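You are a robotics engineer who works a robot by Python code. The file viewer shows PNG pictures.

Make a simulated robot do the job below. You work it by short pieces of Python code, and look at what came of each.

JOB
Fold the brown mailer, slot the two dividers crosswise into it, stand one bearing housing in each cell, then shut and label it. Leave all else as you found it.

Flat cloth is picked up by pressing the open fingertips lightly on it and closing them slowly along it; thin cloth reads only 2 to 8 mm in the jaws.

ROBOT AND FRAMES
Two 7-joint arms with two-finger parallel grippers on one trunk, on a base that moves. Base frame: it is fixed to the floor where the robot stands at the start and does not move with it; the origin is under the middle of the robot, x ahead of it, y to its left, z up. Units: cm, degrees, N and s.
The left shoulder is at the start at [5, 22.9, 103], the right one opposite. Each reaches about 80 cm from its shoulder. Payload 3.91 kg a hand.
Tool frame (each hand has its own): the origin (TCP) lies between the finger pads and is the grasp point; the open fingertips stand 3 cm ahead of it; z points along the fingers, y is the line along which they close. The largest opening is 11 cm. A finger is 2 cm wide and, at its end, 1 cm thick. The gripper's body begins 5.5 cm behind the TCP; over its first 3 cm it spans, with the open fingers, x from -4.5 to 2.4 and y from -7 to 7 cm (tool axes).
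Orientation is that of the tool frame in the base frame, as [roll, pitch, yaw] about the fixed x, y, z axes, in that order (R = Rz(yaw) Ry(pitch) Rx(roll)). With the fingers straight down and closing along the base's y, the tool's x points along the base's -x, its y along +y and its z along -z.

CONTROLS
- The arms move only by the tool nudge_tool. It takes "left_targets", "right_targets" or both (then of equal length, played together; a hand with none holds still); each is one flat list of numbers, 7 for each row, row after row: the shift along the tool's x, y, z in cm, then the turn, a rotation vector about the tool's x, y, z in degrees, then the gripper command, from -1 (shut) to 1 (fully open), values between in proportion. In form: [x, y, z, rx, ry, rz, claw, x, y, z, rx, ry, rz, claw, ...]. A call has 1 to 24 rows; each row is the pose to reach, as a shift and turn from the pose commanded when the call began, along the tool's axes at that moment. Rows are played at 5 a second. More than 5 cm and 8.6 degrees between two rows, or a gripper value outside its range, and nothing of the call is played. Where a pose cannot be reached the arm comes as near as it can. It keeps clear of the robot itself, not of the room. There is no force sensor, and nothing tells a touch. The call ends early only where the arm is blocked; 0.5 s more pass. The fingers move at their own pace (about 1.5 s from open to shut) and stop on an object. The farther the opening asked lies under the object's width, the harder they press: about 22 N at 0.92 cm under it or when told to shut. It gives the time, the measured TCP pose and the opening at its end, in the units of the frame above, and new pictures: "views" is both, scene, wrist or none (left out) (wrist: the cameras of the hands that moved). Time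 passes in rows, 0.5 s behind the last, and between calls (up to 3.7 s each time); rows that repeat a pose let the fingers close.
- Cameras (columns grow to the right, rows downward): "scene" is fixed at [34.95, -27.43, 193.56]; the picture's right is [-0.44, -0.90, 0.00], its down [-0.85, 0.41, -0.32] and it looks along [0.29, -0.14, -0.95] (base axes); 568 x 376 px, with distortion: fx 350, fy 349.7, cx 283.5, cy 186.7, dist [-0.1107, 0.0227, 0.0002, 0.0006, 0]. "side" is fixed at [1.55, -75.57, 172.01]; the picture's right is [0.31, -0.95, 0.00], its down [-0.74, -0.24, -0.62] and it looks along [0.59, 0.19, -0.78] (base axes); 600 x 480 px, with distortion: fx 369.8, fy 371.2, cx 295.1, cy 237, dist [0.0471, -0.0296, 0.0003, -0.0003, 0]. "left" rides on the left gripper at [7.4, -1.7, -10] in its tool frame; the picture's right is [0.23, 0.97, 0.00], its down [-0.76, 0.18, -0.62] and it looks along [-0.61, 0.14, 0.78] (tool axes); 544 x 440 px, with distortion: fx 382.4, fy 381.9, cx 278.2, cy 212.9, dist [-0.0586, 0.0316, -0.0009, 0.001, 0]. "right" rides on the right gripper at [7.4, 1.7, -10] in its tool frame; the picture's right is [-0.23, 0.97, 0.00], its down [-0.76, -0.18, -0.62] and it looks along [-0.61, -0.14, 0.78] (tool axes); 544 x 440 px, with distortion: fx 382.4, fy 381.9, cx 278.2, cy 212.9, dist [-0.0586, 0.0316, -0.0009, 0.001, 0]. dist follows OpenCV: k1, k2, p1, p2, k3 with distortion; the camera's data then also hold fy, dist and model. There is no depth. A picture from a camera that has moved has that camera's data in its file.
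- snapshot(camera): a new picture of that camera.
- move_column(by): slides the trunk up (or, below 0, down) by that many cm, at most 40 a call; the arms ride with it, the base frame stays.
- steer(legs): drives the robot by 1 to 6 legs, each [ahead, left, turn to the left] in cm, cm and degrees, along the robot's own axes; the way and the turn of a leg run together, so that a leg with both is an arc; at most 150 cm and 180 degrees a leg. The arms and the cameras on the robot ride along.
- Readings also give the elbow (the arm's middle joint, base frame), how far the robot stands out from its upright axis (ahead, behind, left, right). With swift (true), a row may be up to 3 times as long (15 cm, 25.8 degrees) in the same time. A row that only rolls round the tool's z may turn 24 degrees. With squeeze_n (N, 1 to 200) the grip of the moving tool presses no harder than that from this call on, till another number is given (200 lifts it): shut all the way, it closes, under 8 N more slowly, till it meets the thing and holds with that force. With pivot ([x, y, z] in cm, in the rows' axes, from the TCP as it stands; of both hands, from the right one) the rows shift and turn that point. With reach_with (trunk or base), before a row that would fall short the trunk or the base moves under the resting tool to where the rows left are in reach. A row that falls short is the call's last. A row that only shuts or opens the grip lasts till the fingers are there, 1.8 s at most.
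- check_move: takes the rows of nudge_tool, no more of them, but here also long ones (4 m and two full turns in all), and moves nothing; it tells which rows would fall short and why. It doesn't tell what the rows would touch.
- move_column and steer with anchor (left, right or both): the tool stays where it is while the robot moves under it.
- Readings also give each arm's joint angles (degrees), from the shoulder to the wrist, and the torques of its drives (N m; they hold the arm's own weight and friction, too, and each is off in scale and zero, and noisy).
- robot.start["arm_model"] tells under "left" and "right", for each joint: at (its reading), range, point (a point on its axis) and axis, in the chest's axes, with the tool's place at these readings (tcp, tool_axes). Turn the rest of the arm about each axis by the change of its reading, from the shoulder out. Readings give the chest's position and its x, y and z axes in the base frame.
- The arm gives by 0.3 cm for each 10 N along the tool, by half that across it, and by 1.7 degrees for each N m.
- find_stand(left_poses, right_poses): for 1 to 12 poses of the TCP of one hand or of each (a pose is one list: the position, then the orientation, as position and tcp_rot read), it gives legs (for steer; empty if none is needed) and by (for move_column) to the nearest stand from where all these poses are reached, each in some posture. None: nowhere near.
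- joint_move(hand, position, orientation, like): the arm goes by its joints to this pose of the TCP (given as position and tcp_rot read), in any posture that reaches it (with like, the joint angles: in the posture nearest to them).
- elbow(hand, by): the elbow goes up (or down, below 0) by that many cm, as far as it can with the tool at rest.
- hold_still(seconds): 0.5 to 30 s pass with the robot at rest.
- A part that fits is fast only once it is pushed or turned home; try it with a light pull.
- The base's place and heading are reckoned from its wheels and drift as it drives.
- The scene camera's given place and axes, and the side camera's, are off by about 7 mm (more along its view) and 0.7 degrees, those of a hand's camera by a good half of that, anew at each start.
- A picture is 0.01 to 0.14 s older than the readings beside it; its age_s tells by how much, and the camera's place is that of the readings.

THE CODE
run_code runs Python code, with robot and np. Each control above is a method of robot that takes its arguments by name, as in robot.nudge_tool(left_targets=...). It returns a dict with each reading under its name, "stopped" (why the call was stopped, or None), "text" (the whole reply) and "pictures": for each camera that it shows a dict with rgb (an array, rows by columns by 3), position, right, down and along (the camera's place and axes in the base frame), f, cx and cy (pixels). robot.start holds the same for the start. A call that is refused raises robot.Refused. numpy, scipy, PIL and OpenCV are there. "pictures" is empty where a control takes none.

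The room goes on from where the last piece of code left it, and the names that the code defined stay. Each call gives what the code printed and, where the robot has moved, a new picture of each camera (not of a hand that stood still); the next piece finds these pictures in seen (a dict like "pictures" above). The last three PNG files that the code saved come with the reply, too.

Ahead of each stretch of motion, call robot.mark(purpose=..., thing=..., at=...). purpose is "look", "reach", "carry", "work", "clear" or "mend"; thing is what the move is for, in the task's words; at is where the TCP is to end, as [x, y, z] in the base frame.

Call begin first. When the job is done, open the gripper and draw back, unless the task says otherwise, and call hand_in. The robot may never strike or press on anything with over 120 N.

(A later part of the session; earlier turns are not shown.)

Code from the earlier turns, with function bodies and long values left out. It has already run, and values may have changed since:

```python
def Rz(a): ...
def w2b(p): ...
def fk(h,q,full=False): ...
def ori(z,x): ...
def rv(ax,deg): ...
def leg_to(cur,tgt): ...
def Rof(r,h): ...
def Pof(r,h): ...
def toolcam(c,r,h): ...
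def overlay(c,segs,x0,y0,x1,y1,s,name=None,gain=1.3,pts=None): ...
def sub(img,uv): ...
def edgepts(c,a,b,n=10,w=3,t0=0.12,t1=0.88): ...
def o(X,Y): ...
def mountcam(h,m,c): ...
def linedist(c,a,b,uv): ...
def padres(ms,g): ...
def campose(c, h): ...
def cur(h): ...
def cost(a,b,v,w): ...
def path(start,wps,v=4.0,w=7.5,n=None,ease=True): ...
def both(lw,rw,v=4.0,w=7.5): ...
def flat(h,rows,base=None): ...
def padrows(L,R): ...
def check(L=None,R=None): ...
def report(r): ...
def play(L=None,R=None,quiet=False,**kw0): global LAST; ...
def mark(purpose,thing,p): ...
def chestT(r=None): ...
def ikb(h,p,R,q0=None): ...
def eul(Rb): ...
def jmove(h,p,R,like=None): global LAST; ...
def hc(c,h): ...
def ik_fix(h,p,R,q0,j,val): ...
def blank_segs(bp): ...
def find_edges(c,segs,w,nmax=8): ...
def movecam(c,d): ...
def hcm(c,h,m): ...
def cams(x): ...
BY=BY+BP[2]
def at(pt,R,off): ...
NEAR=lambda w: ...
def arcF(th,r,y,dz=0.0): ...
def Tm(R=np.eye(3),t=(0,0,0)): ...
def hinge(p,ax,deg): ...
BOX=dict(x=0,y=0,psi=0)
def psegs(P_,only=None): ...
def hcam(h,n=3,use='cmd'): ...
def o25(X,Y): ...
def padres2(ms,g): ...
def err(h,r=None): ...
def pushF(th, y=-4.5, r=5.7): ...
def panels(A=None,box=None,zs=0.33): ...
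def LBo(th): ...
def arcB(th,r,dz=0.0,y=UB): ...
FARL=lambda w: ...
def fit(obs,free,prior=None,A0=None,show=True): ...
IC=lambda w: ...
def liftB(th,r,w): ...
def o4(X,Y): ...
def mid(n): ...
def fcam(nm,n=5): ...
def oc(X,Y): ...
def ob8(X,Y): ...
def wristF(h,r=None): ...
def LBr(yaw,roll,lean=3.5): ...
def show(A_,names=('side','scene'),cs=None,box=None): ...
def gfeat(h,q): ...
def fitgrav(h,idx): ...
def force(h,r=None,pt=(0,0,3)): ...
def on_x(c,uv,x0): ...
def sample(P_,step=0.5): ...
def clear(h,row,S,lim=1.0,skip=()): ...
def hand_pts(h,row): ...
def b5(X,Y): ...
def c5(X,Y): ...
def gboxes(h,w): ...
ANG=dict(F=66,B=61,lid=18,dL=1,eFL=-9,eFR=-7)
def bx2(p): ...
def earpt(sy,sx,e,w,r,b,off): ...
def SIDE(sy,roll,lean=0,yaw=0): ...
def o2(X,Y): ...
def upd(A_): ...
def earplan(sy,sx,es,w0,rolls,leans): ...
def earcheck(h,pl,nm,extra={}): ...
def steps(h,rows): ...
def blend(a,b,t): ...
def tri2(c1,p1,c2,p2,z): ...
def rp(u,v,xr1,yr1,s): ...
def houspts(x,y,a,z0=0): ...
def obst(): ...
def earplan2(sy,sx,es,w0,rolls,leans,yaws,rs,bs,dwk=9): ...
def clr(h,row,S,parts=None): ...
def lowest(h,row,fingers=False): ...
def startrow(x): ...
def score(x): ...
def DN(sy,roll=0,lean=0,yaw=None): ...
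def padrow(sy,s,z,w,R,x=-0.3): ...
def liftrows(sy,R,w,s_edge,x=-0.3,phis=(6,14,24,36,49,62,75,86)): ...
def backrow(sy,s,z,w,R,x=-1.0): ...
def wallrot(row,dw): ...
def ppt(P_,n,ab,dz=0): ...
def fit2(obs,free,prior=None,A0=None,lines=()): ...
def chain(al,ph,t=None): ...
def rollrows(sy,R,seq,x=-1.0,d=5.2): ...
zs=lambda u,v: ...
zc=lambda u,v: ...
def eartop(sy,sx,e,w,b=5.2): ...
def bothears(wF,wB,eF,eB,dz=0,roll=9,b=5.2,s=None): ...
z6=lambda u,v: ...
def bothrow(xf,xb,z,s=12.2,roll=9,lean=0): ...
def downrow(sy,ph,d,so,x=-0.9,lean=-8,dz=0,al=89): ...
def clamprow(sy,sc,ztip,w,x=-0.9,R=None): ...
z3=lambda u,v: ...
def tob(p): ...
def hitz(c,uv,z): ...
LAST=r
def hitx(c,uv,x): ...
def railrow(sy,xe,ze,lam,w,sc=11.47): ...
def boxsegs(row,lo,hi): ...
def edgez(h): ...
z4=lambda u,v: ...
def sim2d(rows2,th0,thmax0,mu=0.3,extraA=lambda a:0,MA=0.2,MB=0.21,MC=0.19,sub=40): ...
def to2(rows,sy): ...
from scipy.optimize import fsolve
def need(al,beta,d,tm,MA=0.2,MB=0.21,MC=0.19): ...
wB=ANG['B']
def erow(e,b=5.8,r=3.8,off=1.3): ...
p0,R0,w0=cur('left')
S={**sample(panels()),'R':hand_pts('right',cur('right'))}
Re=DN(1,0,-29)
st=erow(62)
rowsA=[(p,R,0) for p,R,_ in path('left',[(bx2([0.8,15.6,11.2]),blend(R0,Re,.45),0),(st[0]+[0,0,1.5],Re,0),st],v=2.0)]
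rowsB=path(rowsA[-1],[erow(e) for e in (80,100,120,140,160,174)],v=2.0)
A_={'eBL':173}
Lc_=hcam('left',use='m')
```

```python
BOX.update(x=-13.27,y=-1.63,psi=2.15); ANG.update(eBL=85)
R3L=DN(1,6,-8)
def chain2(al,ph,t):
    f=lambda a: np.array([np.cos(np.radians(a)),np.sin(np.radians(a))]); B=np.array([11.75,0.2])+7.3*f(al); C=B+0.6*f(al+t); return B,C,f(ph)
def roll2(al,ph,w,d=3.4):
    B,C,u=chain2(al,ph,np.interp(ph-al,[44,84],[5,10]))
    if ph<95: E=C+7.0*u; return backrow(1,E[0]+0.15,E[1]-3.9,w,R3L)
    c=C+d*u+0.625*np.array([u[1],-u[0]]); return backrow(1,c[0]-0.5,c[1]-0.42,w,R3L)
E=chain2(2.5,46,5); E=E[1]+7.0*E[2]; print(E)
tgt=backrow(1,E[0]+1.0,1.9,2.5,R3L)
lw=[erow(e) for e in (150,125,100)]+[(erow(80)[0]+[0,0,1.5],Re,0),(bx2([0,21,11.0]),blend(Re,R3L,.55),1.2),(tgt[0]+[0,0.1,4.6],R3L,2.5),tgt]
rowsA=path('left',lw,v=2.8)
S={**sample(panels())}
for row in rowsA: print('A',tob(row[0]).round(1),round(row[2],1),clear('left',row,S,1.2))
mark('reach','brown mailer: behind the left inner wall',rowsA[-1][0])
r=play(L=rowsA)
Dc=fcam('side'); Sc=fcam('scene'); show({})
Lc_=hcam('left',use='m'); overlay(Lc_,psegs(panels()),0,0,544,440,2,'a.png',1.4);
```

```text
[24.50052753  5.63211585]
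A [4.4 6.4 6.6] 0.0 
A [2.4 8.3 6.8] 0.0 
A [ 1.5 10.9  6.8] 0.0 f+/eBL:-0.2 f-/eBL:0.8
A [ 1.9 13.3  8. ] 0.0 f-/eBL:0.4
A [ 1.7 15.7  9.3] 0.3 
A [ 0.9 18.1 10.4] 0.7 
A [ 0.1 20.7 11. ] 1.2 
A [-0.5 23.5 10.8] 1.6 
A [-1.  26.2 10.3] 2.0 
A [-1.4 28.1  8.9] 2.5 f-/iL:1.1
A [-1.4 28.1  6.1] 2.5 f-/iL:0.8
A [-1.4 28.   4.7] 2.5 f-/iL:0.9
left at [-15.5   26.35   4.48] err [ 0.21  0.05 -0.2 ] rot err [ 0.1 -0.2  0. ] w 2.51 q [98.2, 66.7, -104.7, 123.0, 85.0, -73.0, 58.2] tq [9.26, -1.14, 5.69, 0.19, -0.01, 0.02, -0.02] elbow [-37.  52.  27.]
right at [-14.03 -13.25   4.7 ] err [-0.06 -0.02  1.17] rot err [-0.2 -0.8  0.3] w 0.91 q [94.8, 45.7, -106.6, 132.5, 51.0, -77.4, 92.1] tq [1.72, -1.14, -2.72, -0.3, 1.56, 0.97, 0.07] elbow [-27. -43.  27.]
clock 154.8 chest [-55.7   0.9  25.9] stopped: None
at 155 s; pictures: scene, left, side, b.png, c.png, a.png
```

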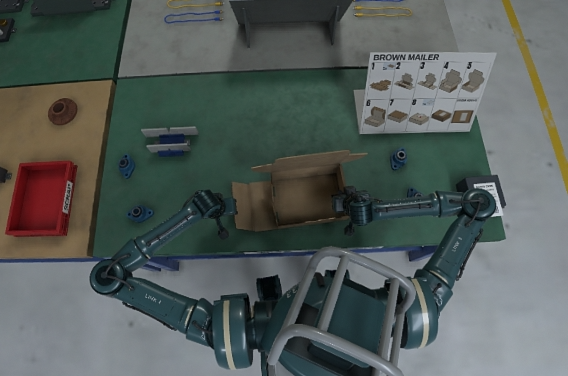

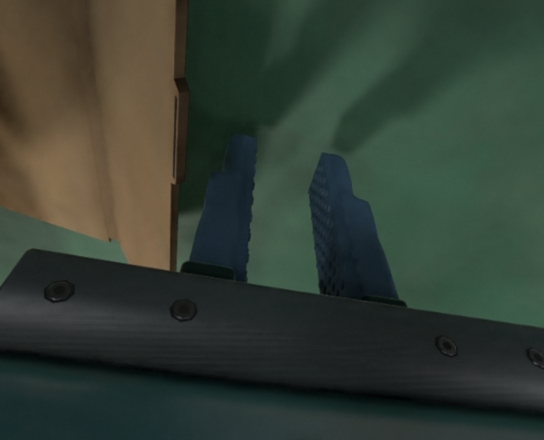

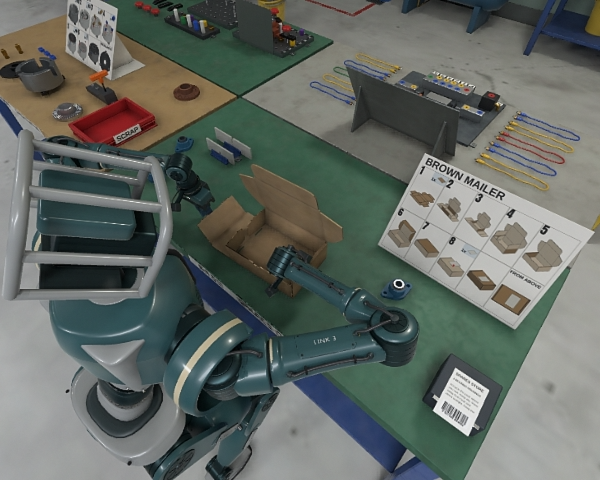

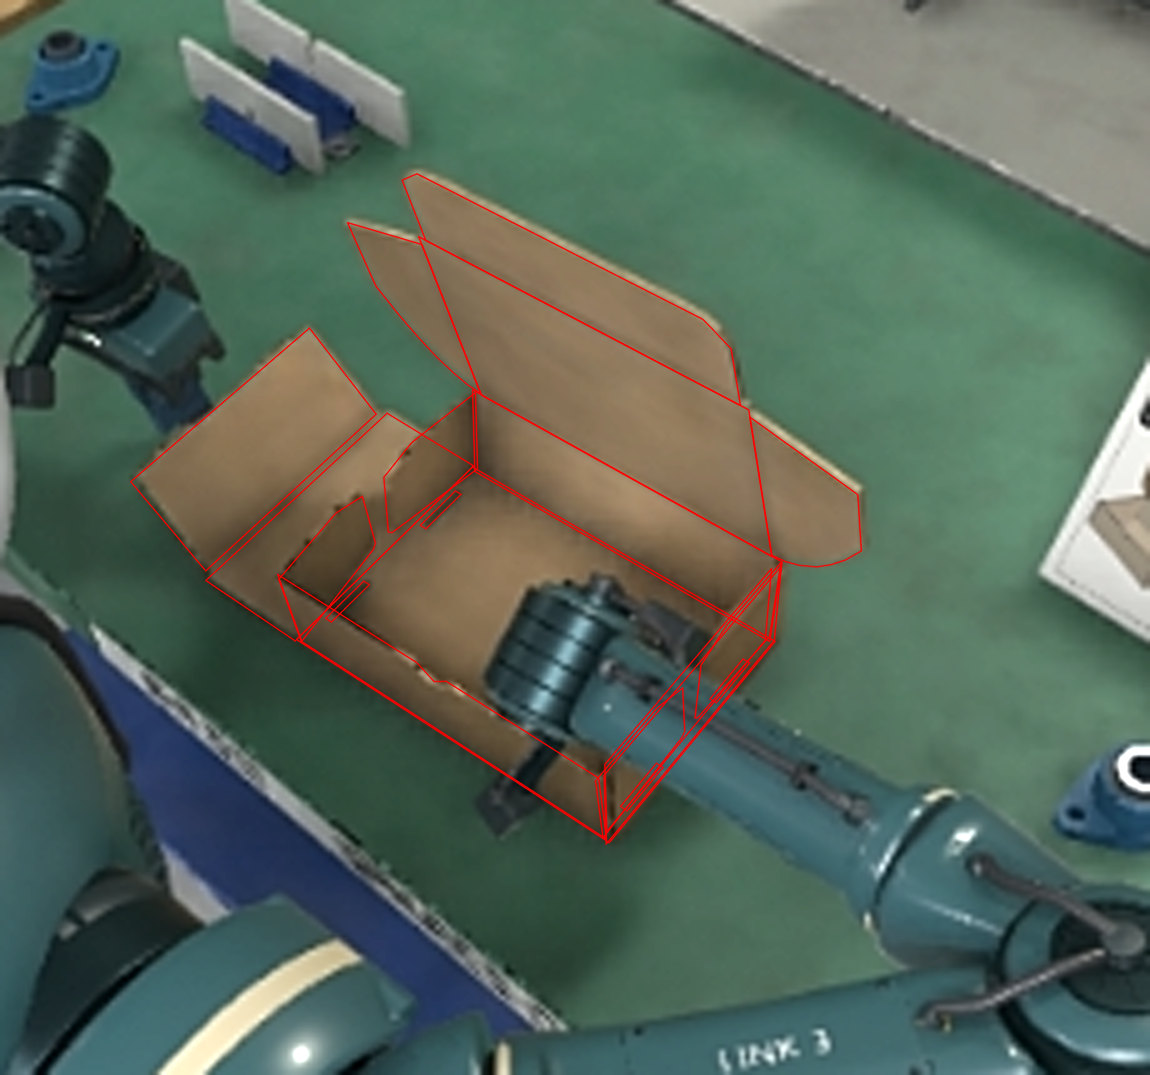

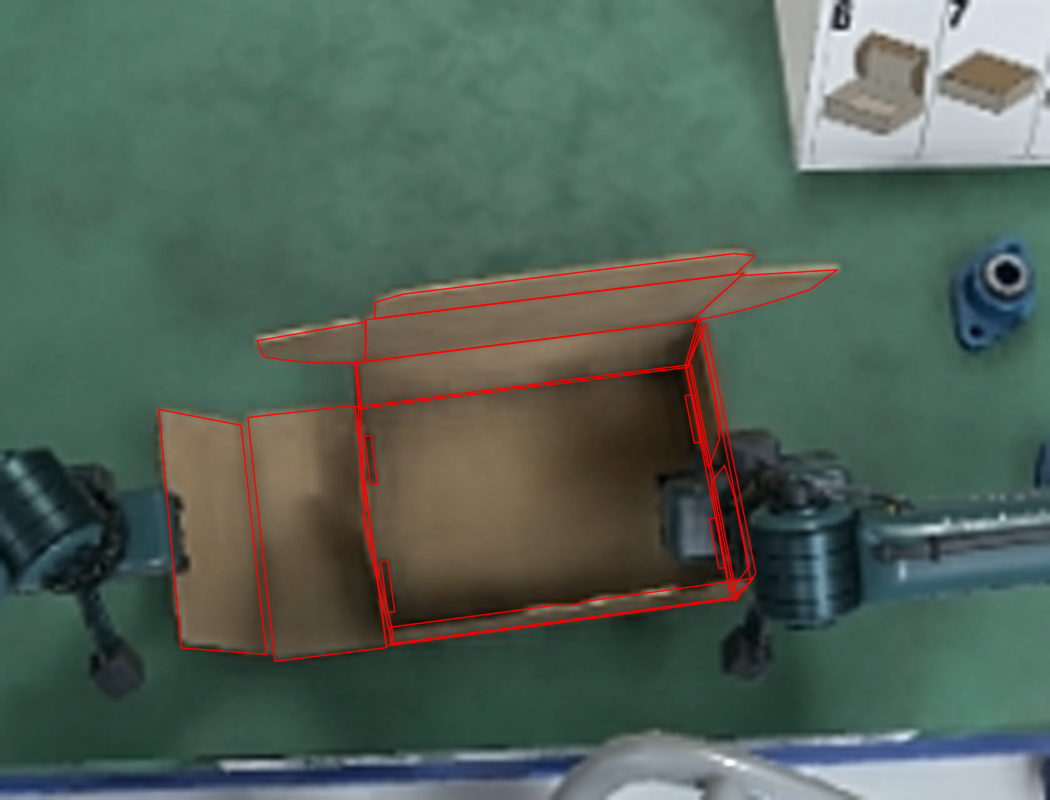

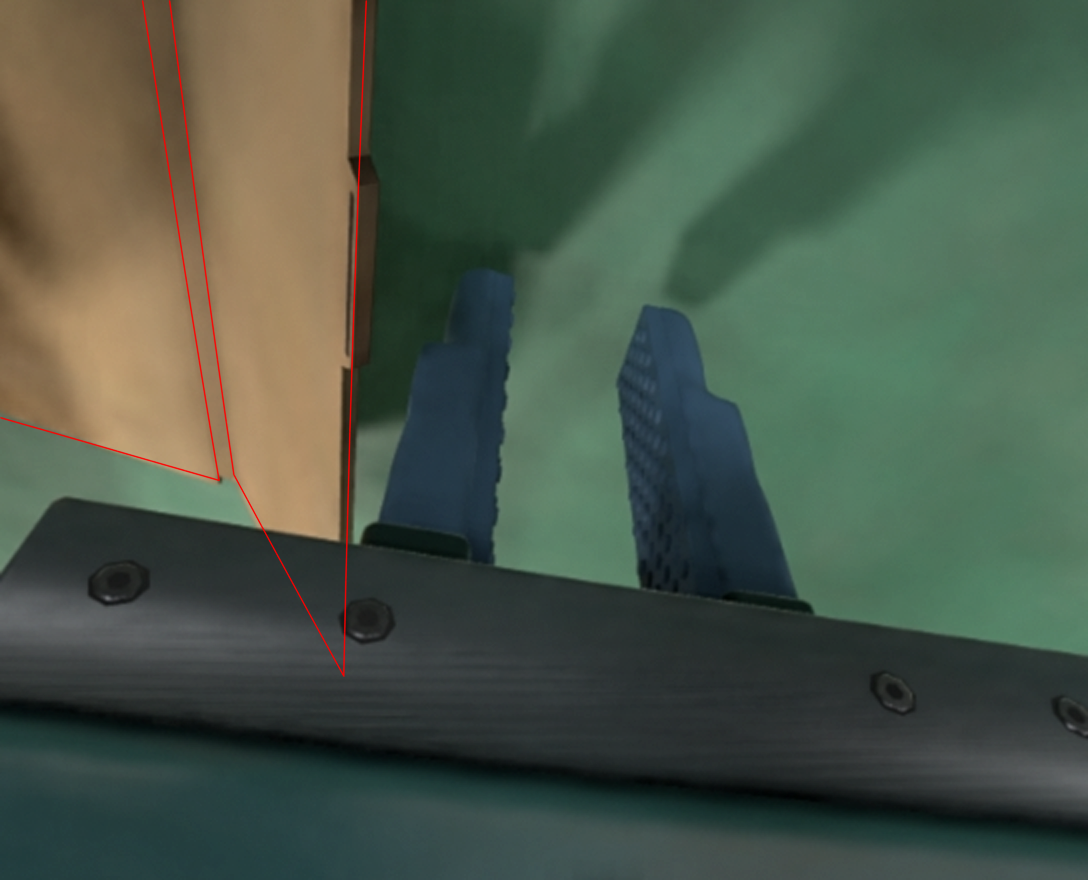

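```python
seq=[(2.5,47,2.5),(6,61,2.5),(10,76,2.5),(15,91,2.5),(21,104,2.9),(30,114,3.3),(41,125,3.7),(52,136,4.1),(63,147,4.1),(73,158,4.1),(81,168,4.1)]
rowsB=[roll2(*s_) for s_ in seq]
print([tob(r_[0]).round(1).tolist() for r_ in rowsB]); print(steps('left',rowsB))
mark('work','brown mailer: roll the left side wall up and over the ears',rowsB[-1][0])
r=play(L=rowsB)
print(force('left',pt=(0,-2.5,3)),force('right',pt=(0,0,0)))
A_={'sL':81,'tL':10,'iL':77}
Dc=fcam('side'); Sc=fcam('scene'); show(A_)
Lc_=hcam('left',use='m'); overlay(Lc_,psegs(panels(A_)),0,0,544,440,2,'a.png',1.5);
```

```text
[[-1.4, 27.1, 4.6], [-1.4, 25.6, 6.1], [-1.4, 23.9, 7.3], [-1.4, 21.9, 8.2], [-1.4, 21.1, 8.9], [-1.4, 20.1, 9.9], [-1.4, 18.8, 10.9], [-1.4, 17.3, 11.6], [-1.4, 15.5, 11.9], [-1.4, 13.8, 11.9], [-1.4, 12.5, 11.6]]
[(0.9, 0.0), (2.1, 0.0), (2.2, 0.0), (2.2, 0.0), (1.1, 0.0), (1.4, 0.0), (1.6, 0.0), (1.6, 0.0), (1.8, 0.0), (1.7, 0.0), (1.4, 0.0)]
left at [-14.94  10.72  11.74] err [ 0.17 -0.08  0.14] rot err [0.2 0.  0. ] w 4.11 q [105.8, 38.0, -98.6, 117.5, 94.8, -78.4, 80.5] tq [10.59, -0.25, 6.05, -1.81, -0.31, 0.33, -0.04] elbow [-26.  42.  32.]
right at [-14.02 -13.25   4.7 ] err [-0.05 -0.01  1.17] rot err [-0.2 -0.8  0.3] w 0.91 q [95.1, 45.7, -106.4, 132.6, 51.4, -77.6, 91.9] tq [1.29, -0.72, -2.75, -0.49, 1.54, 1.05, 0.06] elbow [-27. -43.  27.]
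clock 157.3 chest [-55.6   0.9  25.5] stopped: None
[-1.3  0.8  0.3] [-4.9 -5.1 29. ]
at 157 s; pictures: scene, left, side, b.png, c.png, a.png
```

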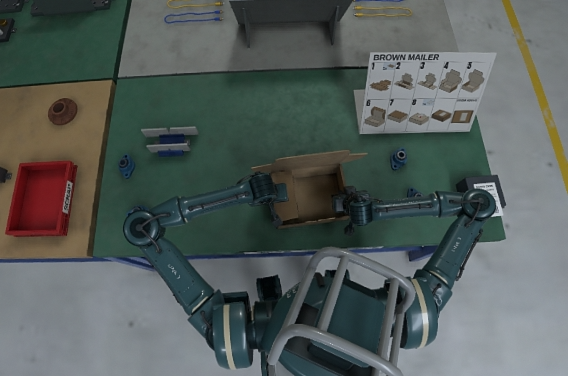

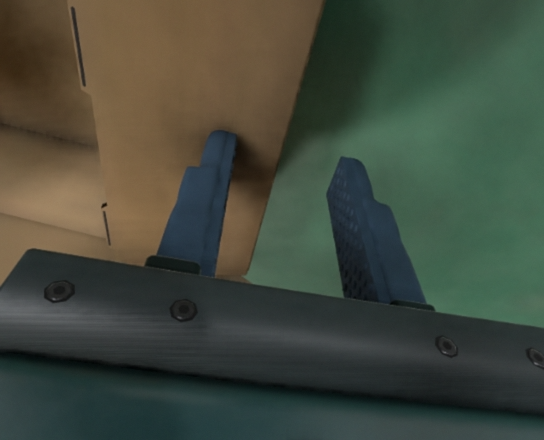

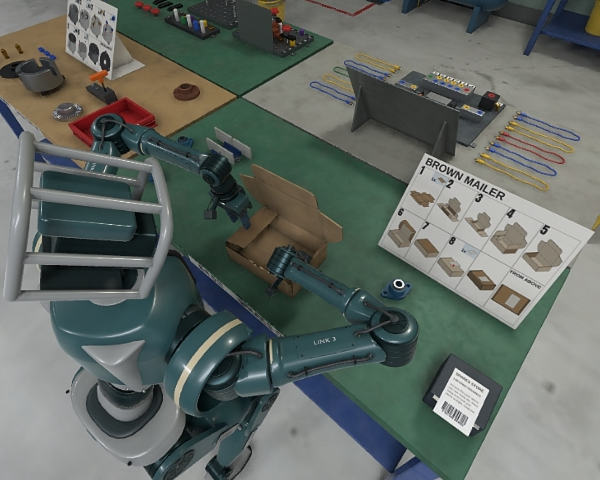

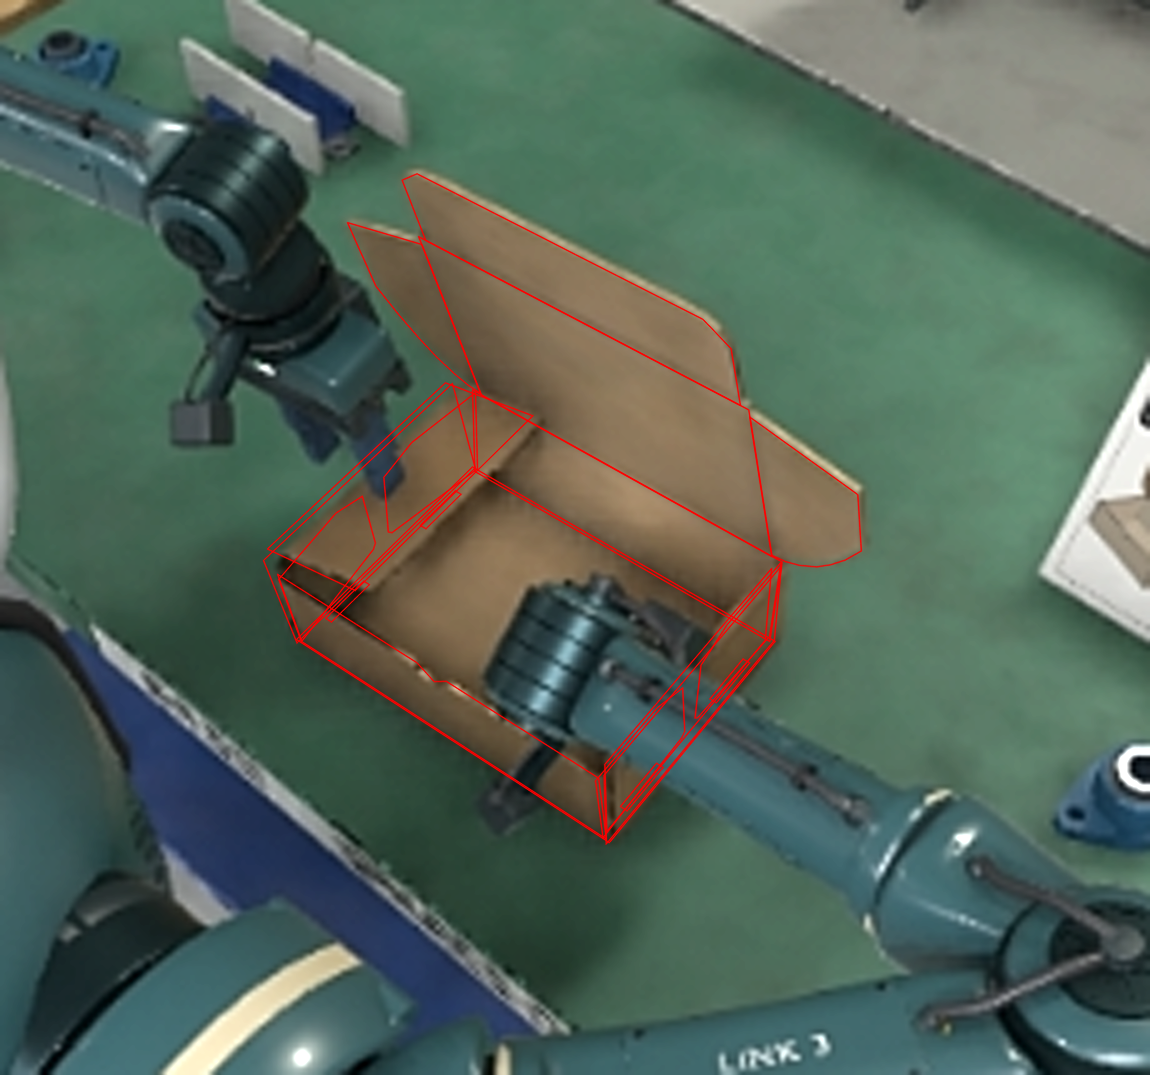

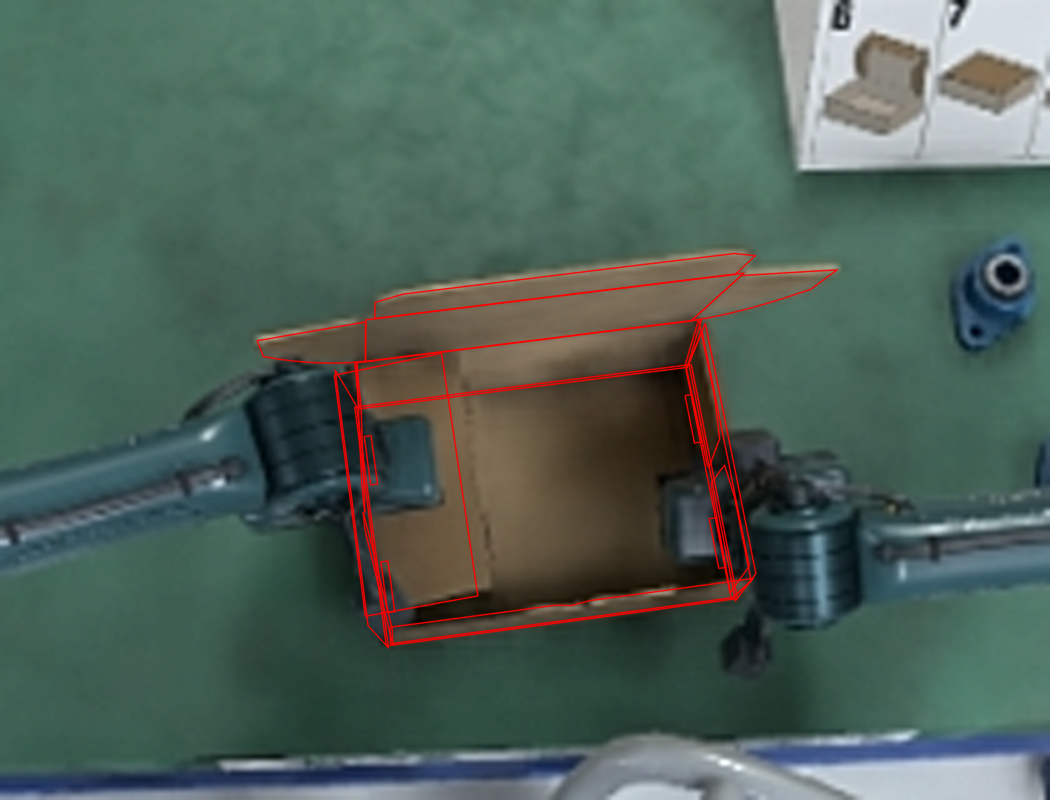

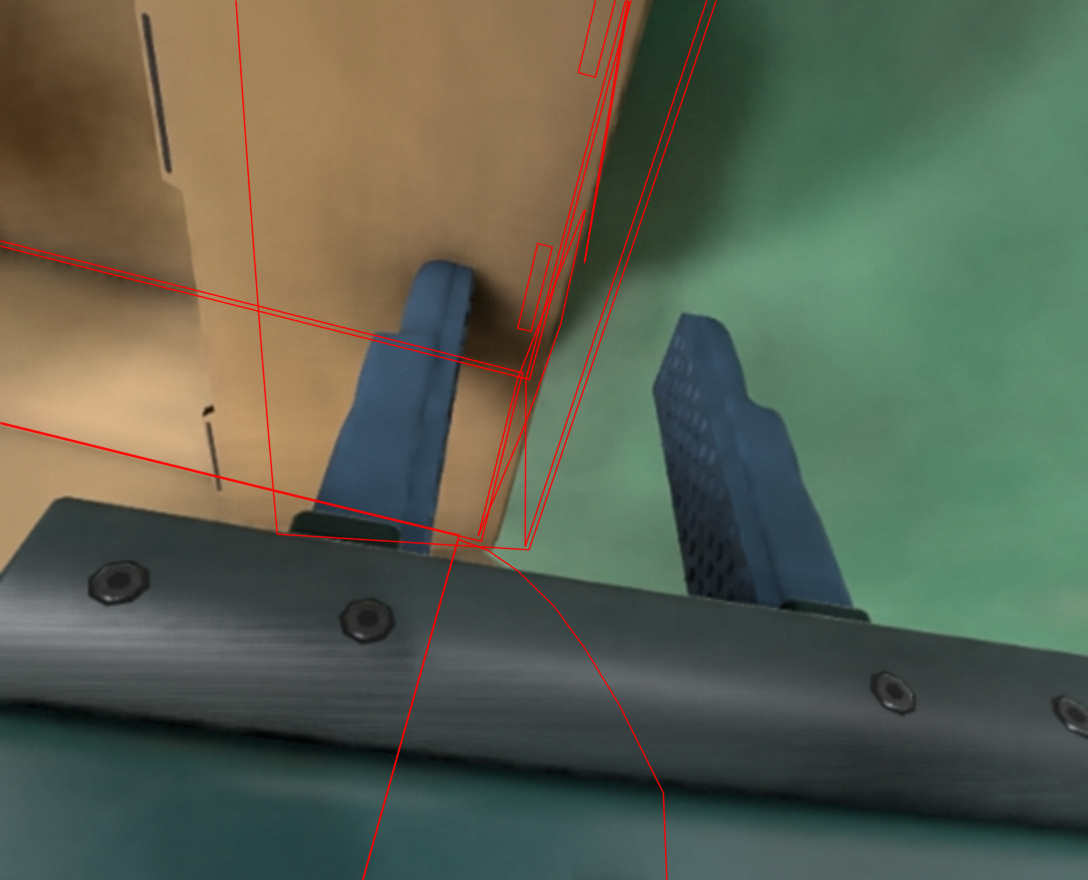

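```python
obs=[(Lc_,'iL',(-2.8,26.8,-0.25),o2(182,191)),(Lc_,'iL',(2.8,26.8,-0.25),o2(213,412)),(Lc_,'iL',(8,19.7,-0.25),o2(489,547),0.5),
     (Dc,'iL',(-8,26.8,-0.25),b5(362,590)),(Sc,'iL',(-8,26.8,-0.25),c5(491,590)),(Dc,'iL',(8,26.8,-0.25),b5(541,422))]
lines=[(Lc_,'iL',(-8,19.58),(8,19.58),o2(649,2),-0.15),(Lc_,'iL',(-8,19.58),(8,19.58),o2(530,420),-0.15)]
A2=fit2(obs,['sL','tL','iL'],A0={'sL':88,'tL':10,'iL':70},lines=lines,prior={'tL':5})
upd(A2); overlay(Lc_,psegs(panels()),0,0,544,440,2,'a.png',1.5)
pm,Rm=w2b(Pof(LAST,'left')),Rz(BY).T@Rof(LAST,'left'); pc_,Rc2,wc=cur('left')
print('pad corner meas',tob(pm+Rm@[0,-2.05,3.05]).round(2),'cmd',tob(pc_+Rc2@[0,-2.05,3.05]).round(2),'outer',tob(pc_+Rc2@[0,2.05,3.05]).round(2),chain2(A2['sL'],A2['sL']+A2['tL']+A2['iL'],A2['tL']))
```

```text
{'sL': 88.88, 'tL': 11.08, 'iL': 65.51} res [2.5 0.7 1.2 1.1 0.7 1.5] [1.3 1.2]
pad corner meas [-0.81 10.06  8.94] cmd [-0.99 10.13  8.81] outer [-0.93 14.21  8.39] (array([11.89268903,  7.49860534]), array([11.78891267,  8.08956258]), array([-0.96801641,  0.25088689]))
at 157 s; pictures: a.png
```

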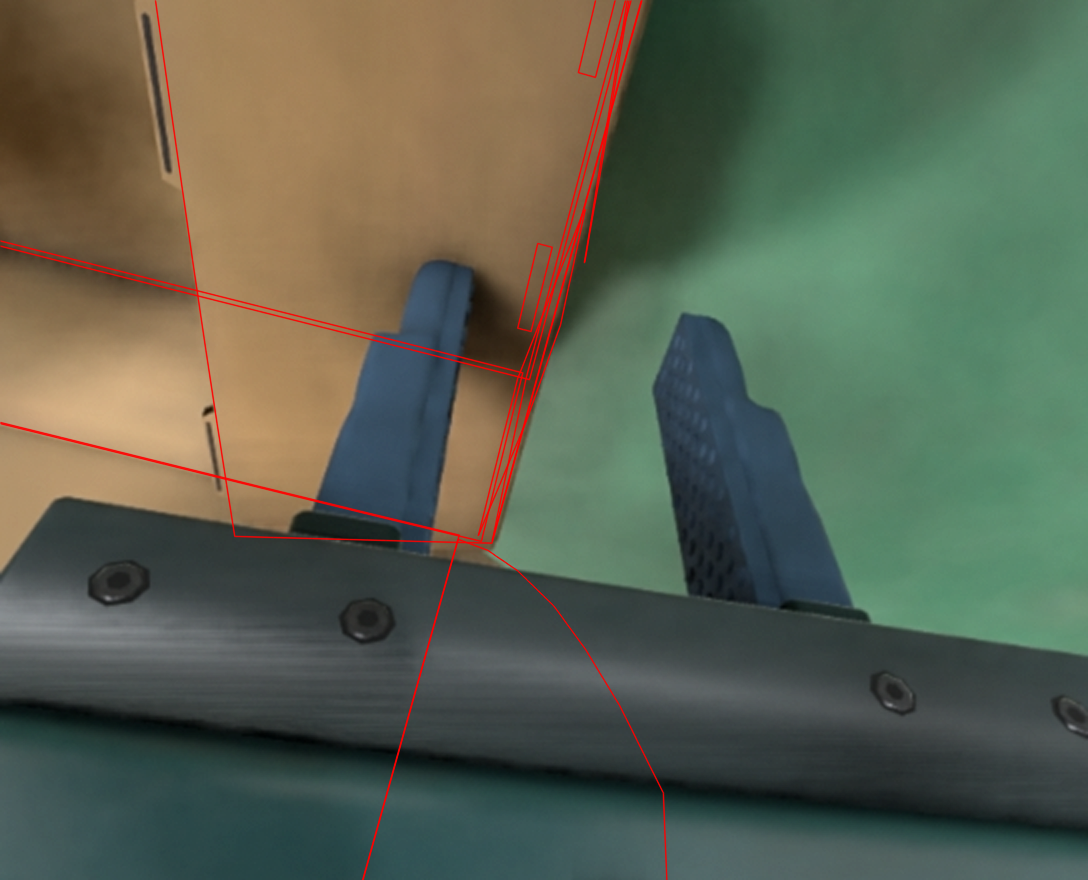

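```python
def down2(ph,d,w,roll,lean=-8,lead=0.3,x=-1.0):
    B,C,u=chain2(88.5,ph,np.interp(ph,[170,240],[12,30])); n=np.array([u[1],-u[0]]); Pp=C+d*u+0.125*n-lead*n; R=DN(1,roll,lean)
    return (at(bx2([x,Pp[0],Pp[1]+0.1]),R,[0,-w/2,3.05]),R,w)
plan=[(175,1.85,3.3,8,-8,0.1),(186,1.85,2.6,10,-8,0.2),(198,1.85,2.2,10,-8,0.3),(211,1.85,2.2,9,-8,0.3),(224,1.85,1.8,7,-8,0.3),(237,2.0,1.45,4,-9,0.25)]
rows=[down2(*p_) for p_ in plan]
for row in rows: print('inner',tob(row[0]+row[1]@[0,-row[2]/2,3.05]).round(2),'outer',tob(row[0]+row[1]@[0,row[2]/2,3.05]).round(2))
mark('work','brown mailer: fold the left inner wall down',rows[-1][0])
r=play(L=rows)
print(force('left',pt=(0,-1,3)),force('right',pt=(0,0,0)))
A_={'sL':89,'tL':30,'iL':115}
Dc=fcam('side'); Sc=fcam('scene'); show(A_,names=('side',))
Lc_=hcam('left',use='m'); overlay(Lc_,psegs(panels(A_)),0,0,544,440,2,'a.png',1.6);
```

```text
inner [-1.    9.98  8.37] outer [-0.94 13.25  7.92]
inner [-1.    9.96  7.91] outer [-0.94 12.52  7.46]
inner [-1.   10.05  7.43] outer [-0.95 12.22  7.05]
inner [-1.   10.23  7.05] outer [-0.95 12.4   6.71]
inner [-1.   10.48  6.73] outer [-0.97 12.27  6.52]
inner [-1.   10.68  6.38] outer [-0.98 12.12  6.28]
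left at [-15.08   9.82   9.84] err [ 0.09 -0.1   0.5 ] rot err [-0.3 -0.4 -0.1] w 1.51 q [104.0, 35.1, -100.1, 117.7, 90.4, -77.8, 84.0] tq [9.0, -0.81, 3.18, -1.36, -0.04, -0.2, -0.02] elbow [-25.  40.  32.]
right at [-14.02 -13.25   4.7 ] err [-0.05 -0.01  1.17] rot err [-0.1 -0.9  0.2] w 0.91 q [95.1, 45.7, -106.4, 132.5, 51.4, -77.5, 91.9] tq [1.72, -1.51, -2.53, -0.42, 1.7, 0.74, 0.1] elbow [-27. -43.  27.]
clock 159.1 chest [-55.6   0.9  25.5] stopped: None
[-1.  -0.4  8. ] [-2.8 -3.6 26.7]
at 159 s; pictures: scene, left, side, b.png, a.png
```

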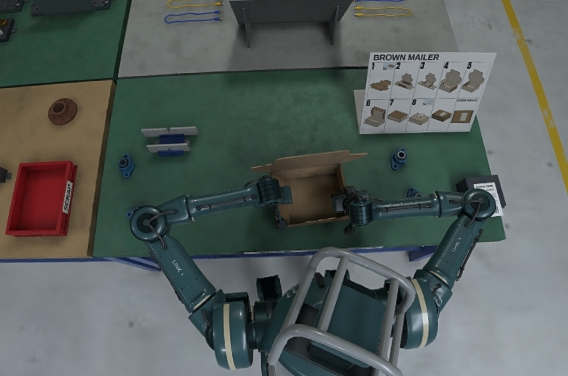

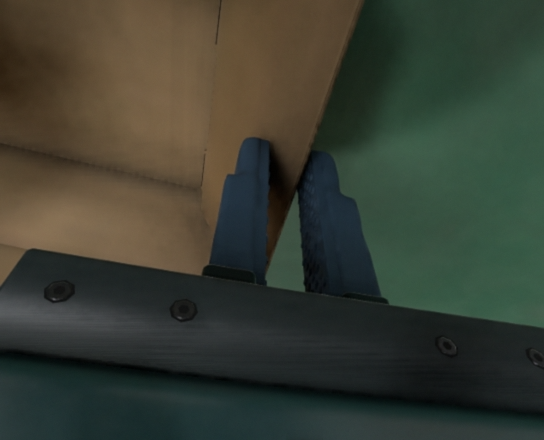

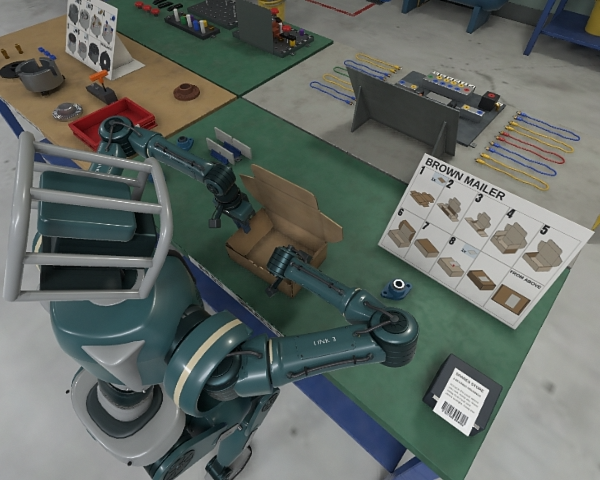

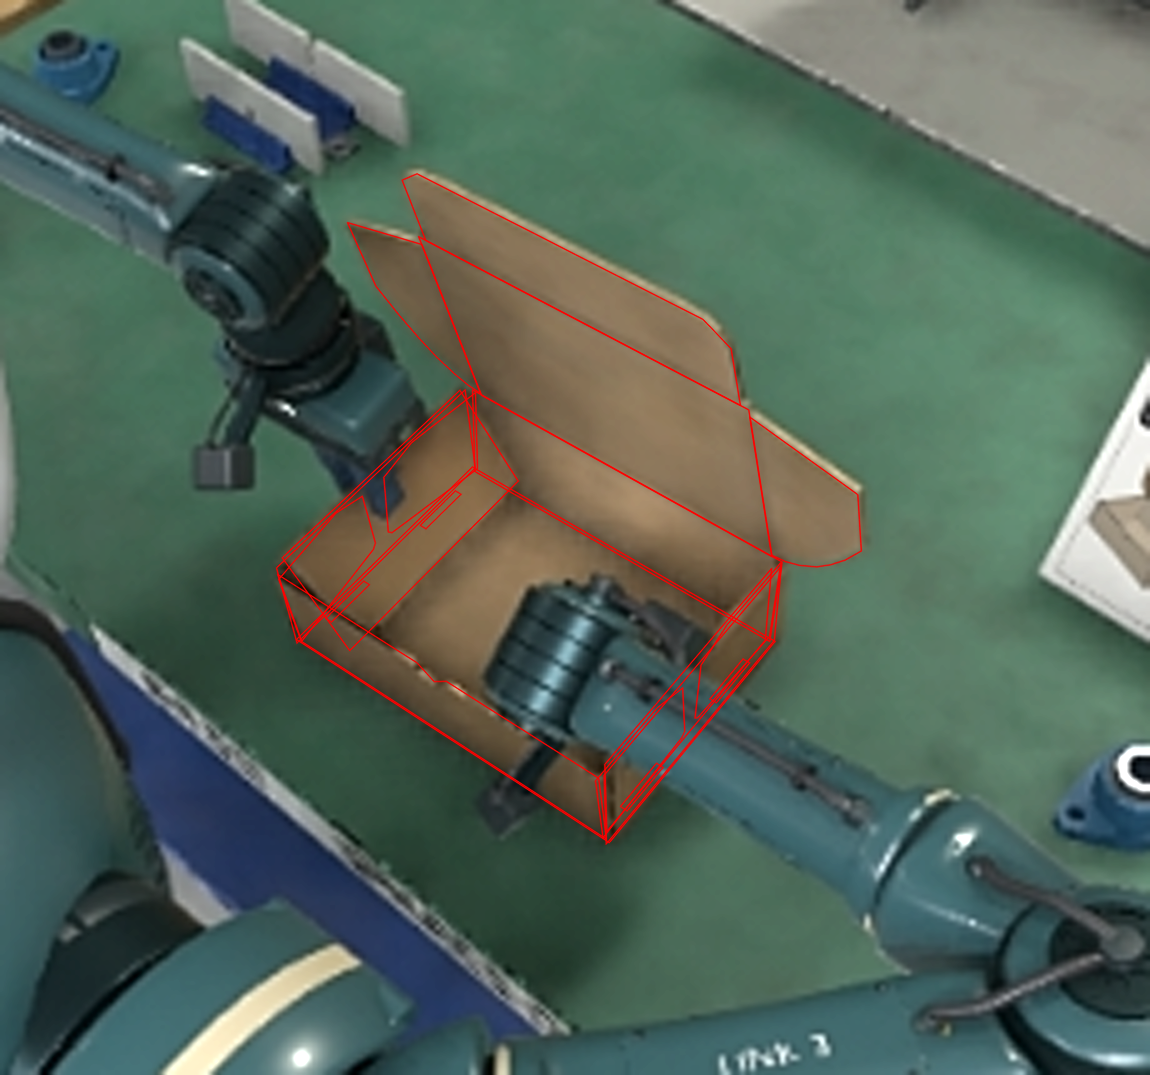

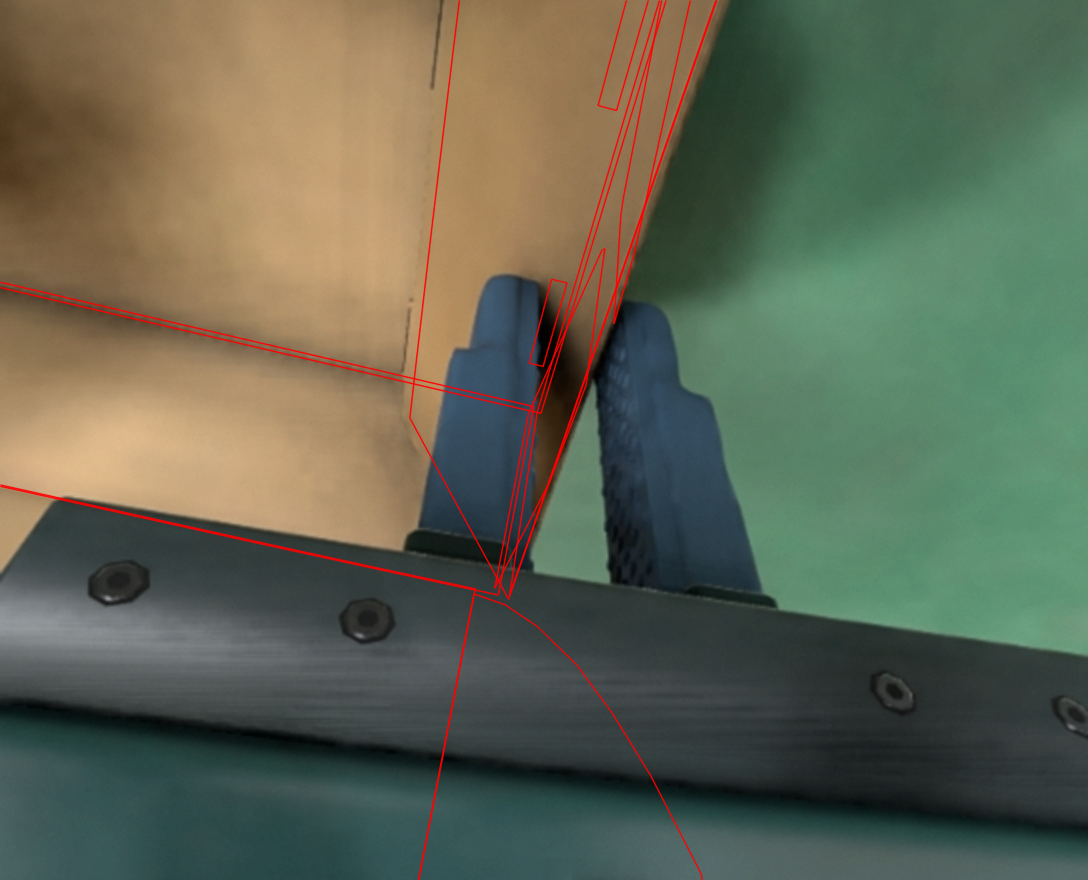

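```python
p0,R0,w0=cur('left'); tg=railrow(1,-5.2,8.0,31,0.9)
tip0=p0+R0@[0,0,3.05]; tip1=tg[0]+tg[1]@[0,0,3.05]; rows=[]
for t,tz,w in ((0.08,0.2,1.45),(0.25,0.42,1.45),(0.5,0.64,1.45),(0.75,0.83,1.45),(0.93,0.96,1.1),(1,1,0),(1,1,0)):
    R=blend(R0,tg[1],t); tp=tip0+(tip1-tip0)*[t,t,tz]; rows.append((at(tp,R,[0,0,3.05]),R,w))
print(steps('left',rows),ikb('left',tg[0],tg[1])[4]); check(L=rows)
mark('work','brown mailer: press the left inner wall out against the ears',rows[-1][0])
r=play(L=rows)
print(force('left',pt=(0,0,1)),force('right',pt=(0,0,0)),edgez('left'))
Lc_=hcam('left',6,use='m'); overlay(Lc_,[],190,100,450,320,4,'a.png',2.0);
```

```text
[(0.9, 1.8), (1.0, 3.8), (1.1, 5.6), (1.0, 5.6), (0.7, 4.0), (0.2, 1.6), (0.0, 0.0)] 17.199595427563906
7 rows: every row is in reach
left at [-14.31   9.84   5.3 ] err [-0.33  0.02  0.82] rot err [ 0.1 -0.2 -0.2] w 0.87 q [101.6, 30.5, -110.4, 127.6, 57.8, -78.7, 105.1] tq [6.79, -0.16, 1.13, -2.61, -0.52, 0.66, -0.08] elbow [-23.  38.  30.]
right at [-14.   -13.25   4.69] err [-0.03 -0.02  1.16] rot err [ 0.1 -0.9 -0. ] w 0.91 q [95.0, 45.9, -106.3, 132.4, 51.4, -77.3, 92.0] tq [1.11, -0.25, -2.96, 0.38, 2.04, 0.57, 0.02] elbow [-27. -43.  27.]
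clock 160.6 chest [-55.8   1.   25.6] stopped: None
[-10.6   3.3  19. ] [-0.5 -2.5 26.5] [-5.54 11.52  8.8 ]
at 161 s; pictures: scene, left, side, a.png
```

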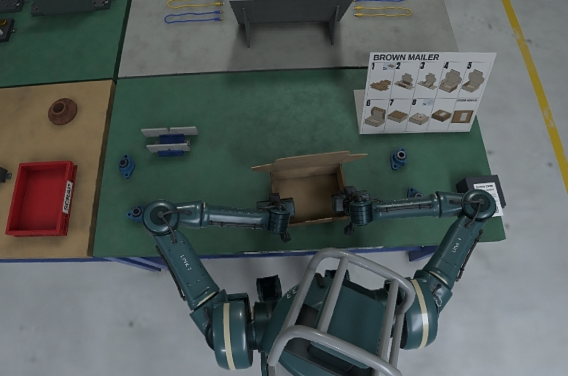

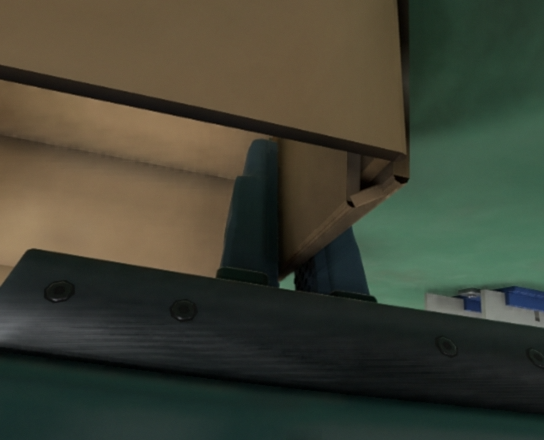

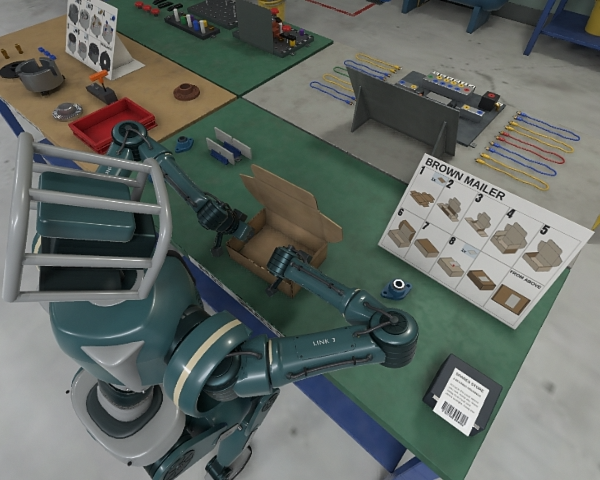

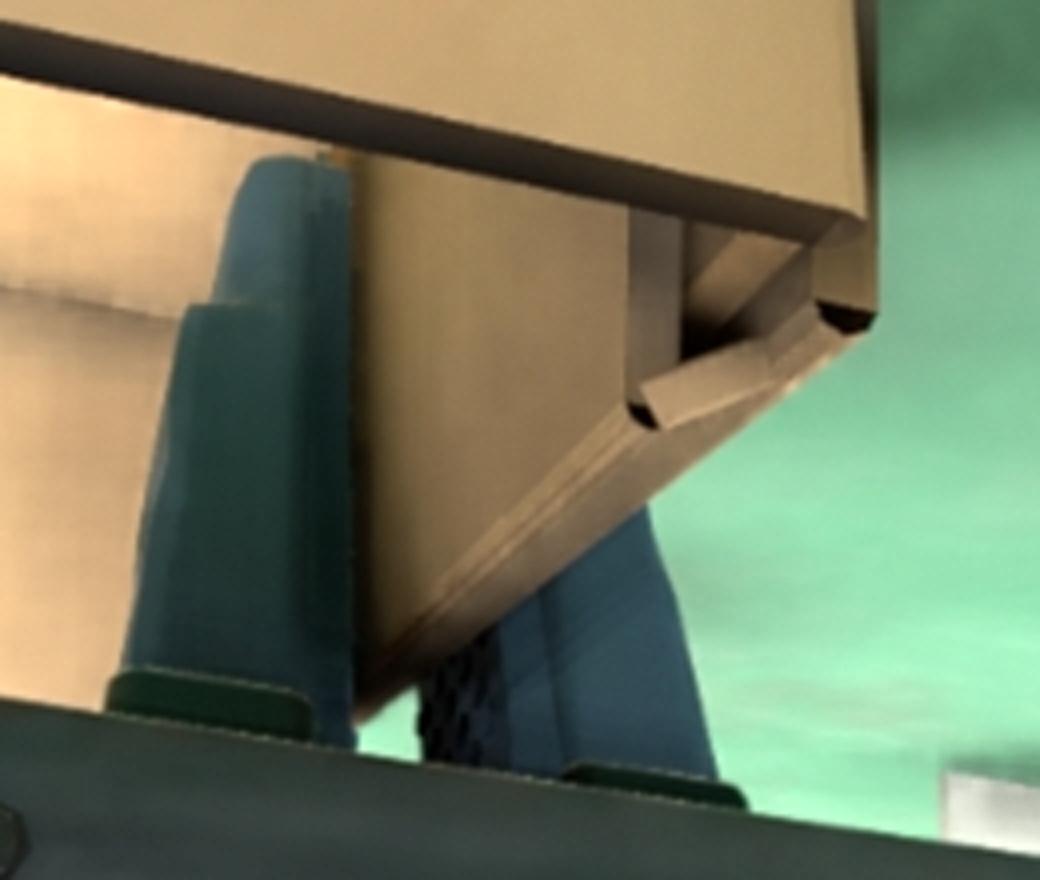

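```python
rows=[railrow(1,-5.4,z,31,0.62,sc=11.5) for z in (7.7,7.1,6.5,5.9,5.4,5.05,4.95)]
mark('work','brown mailer: press the left side top down, tabs into slots',rows[-1][0])
r=play(L=rows)
print(force('left',pt=(2.4,0,-5.5)),force('right',pt=(0,0,0)),edgez('left'))
Lc_=hcam('left',6,use='m'); overlay(Lc_,[],190,100,450,320,4,'a.png',2.0);
```

```text
left at [-14.32   9.72   3.66] err [-0.13 -0.12  2.23] rot err [ 0.   1.3 -0.1] w 0.99 q [99.3, 30.0, -111.8, 125.8, 56.6, -77.3, 104.9] tq [-4.92, -3.05, -7.02, 0.05, 1.67, 2.53, 0.04] elbow [-23.  38.  30.]
right at [-14.   -13.25   4.69] err [-0.03 -0.02  1.16] rot err [ 0.1 -0.9 -0.1] w 0.91 q [94.4, 45.8, -106.7, 132.0, 50.6, -76.9, 92.2] tq [1.78, -0.54, -2.69, 1.12, 2.24, 0.46, 0.0] elbow [-27. -43.  27.]
clock 162.3 chest [-55.8   1.   26. ] stopped: None
[-0.1 13.3 53.9] [ 2.3 -1.7 23.9] [-5.46 11.39  7.29]
at 162 s; pictures: scene, left, side, a.png
```

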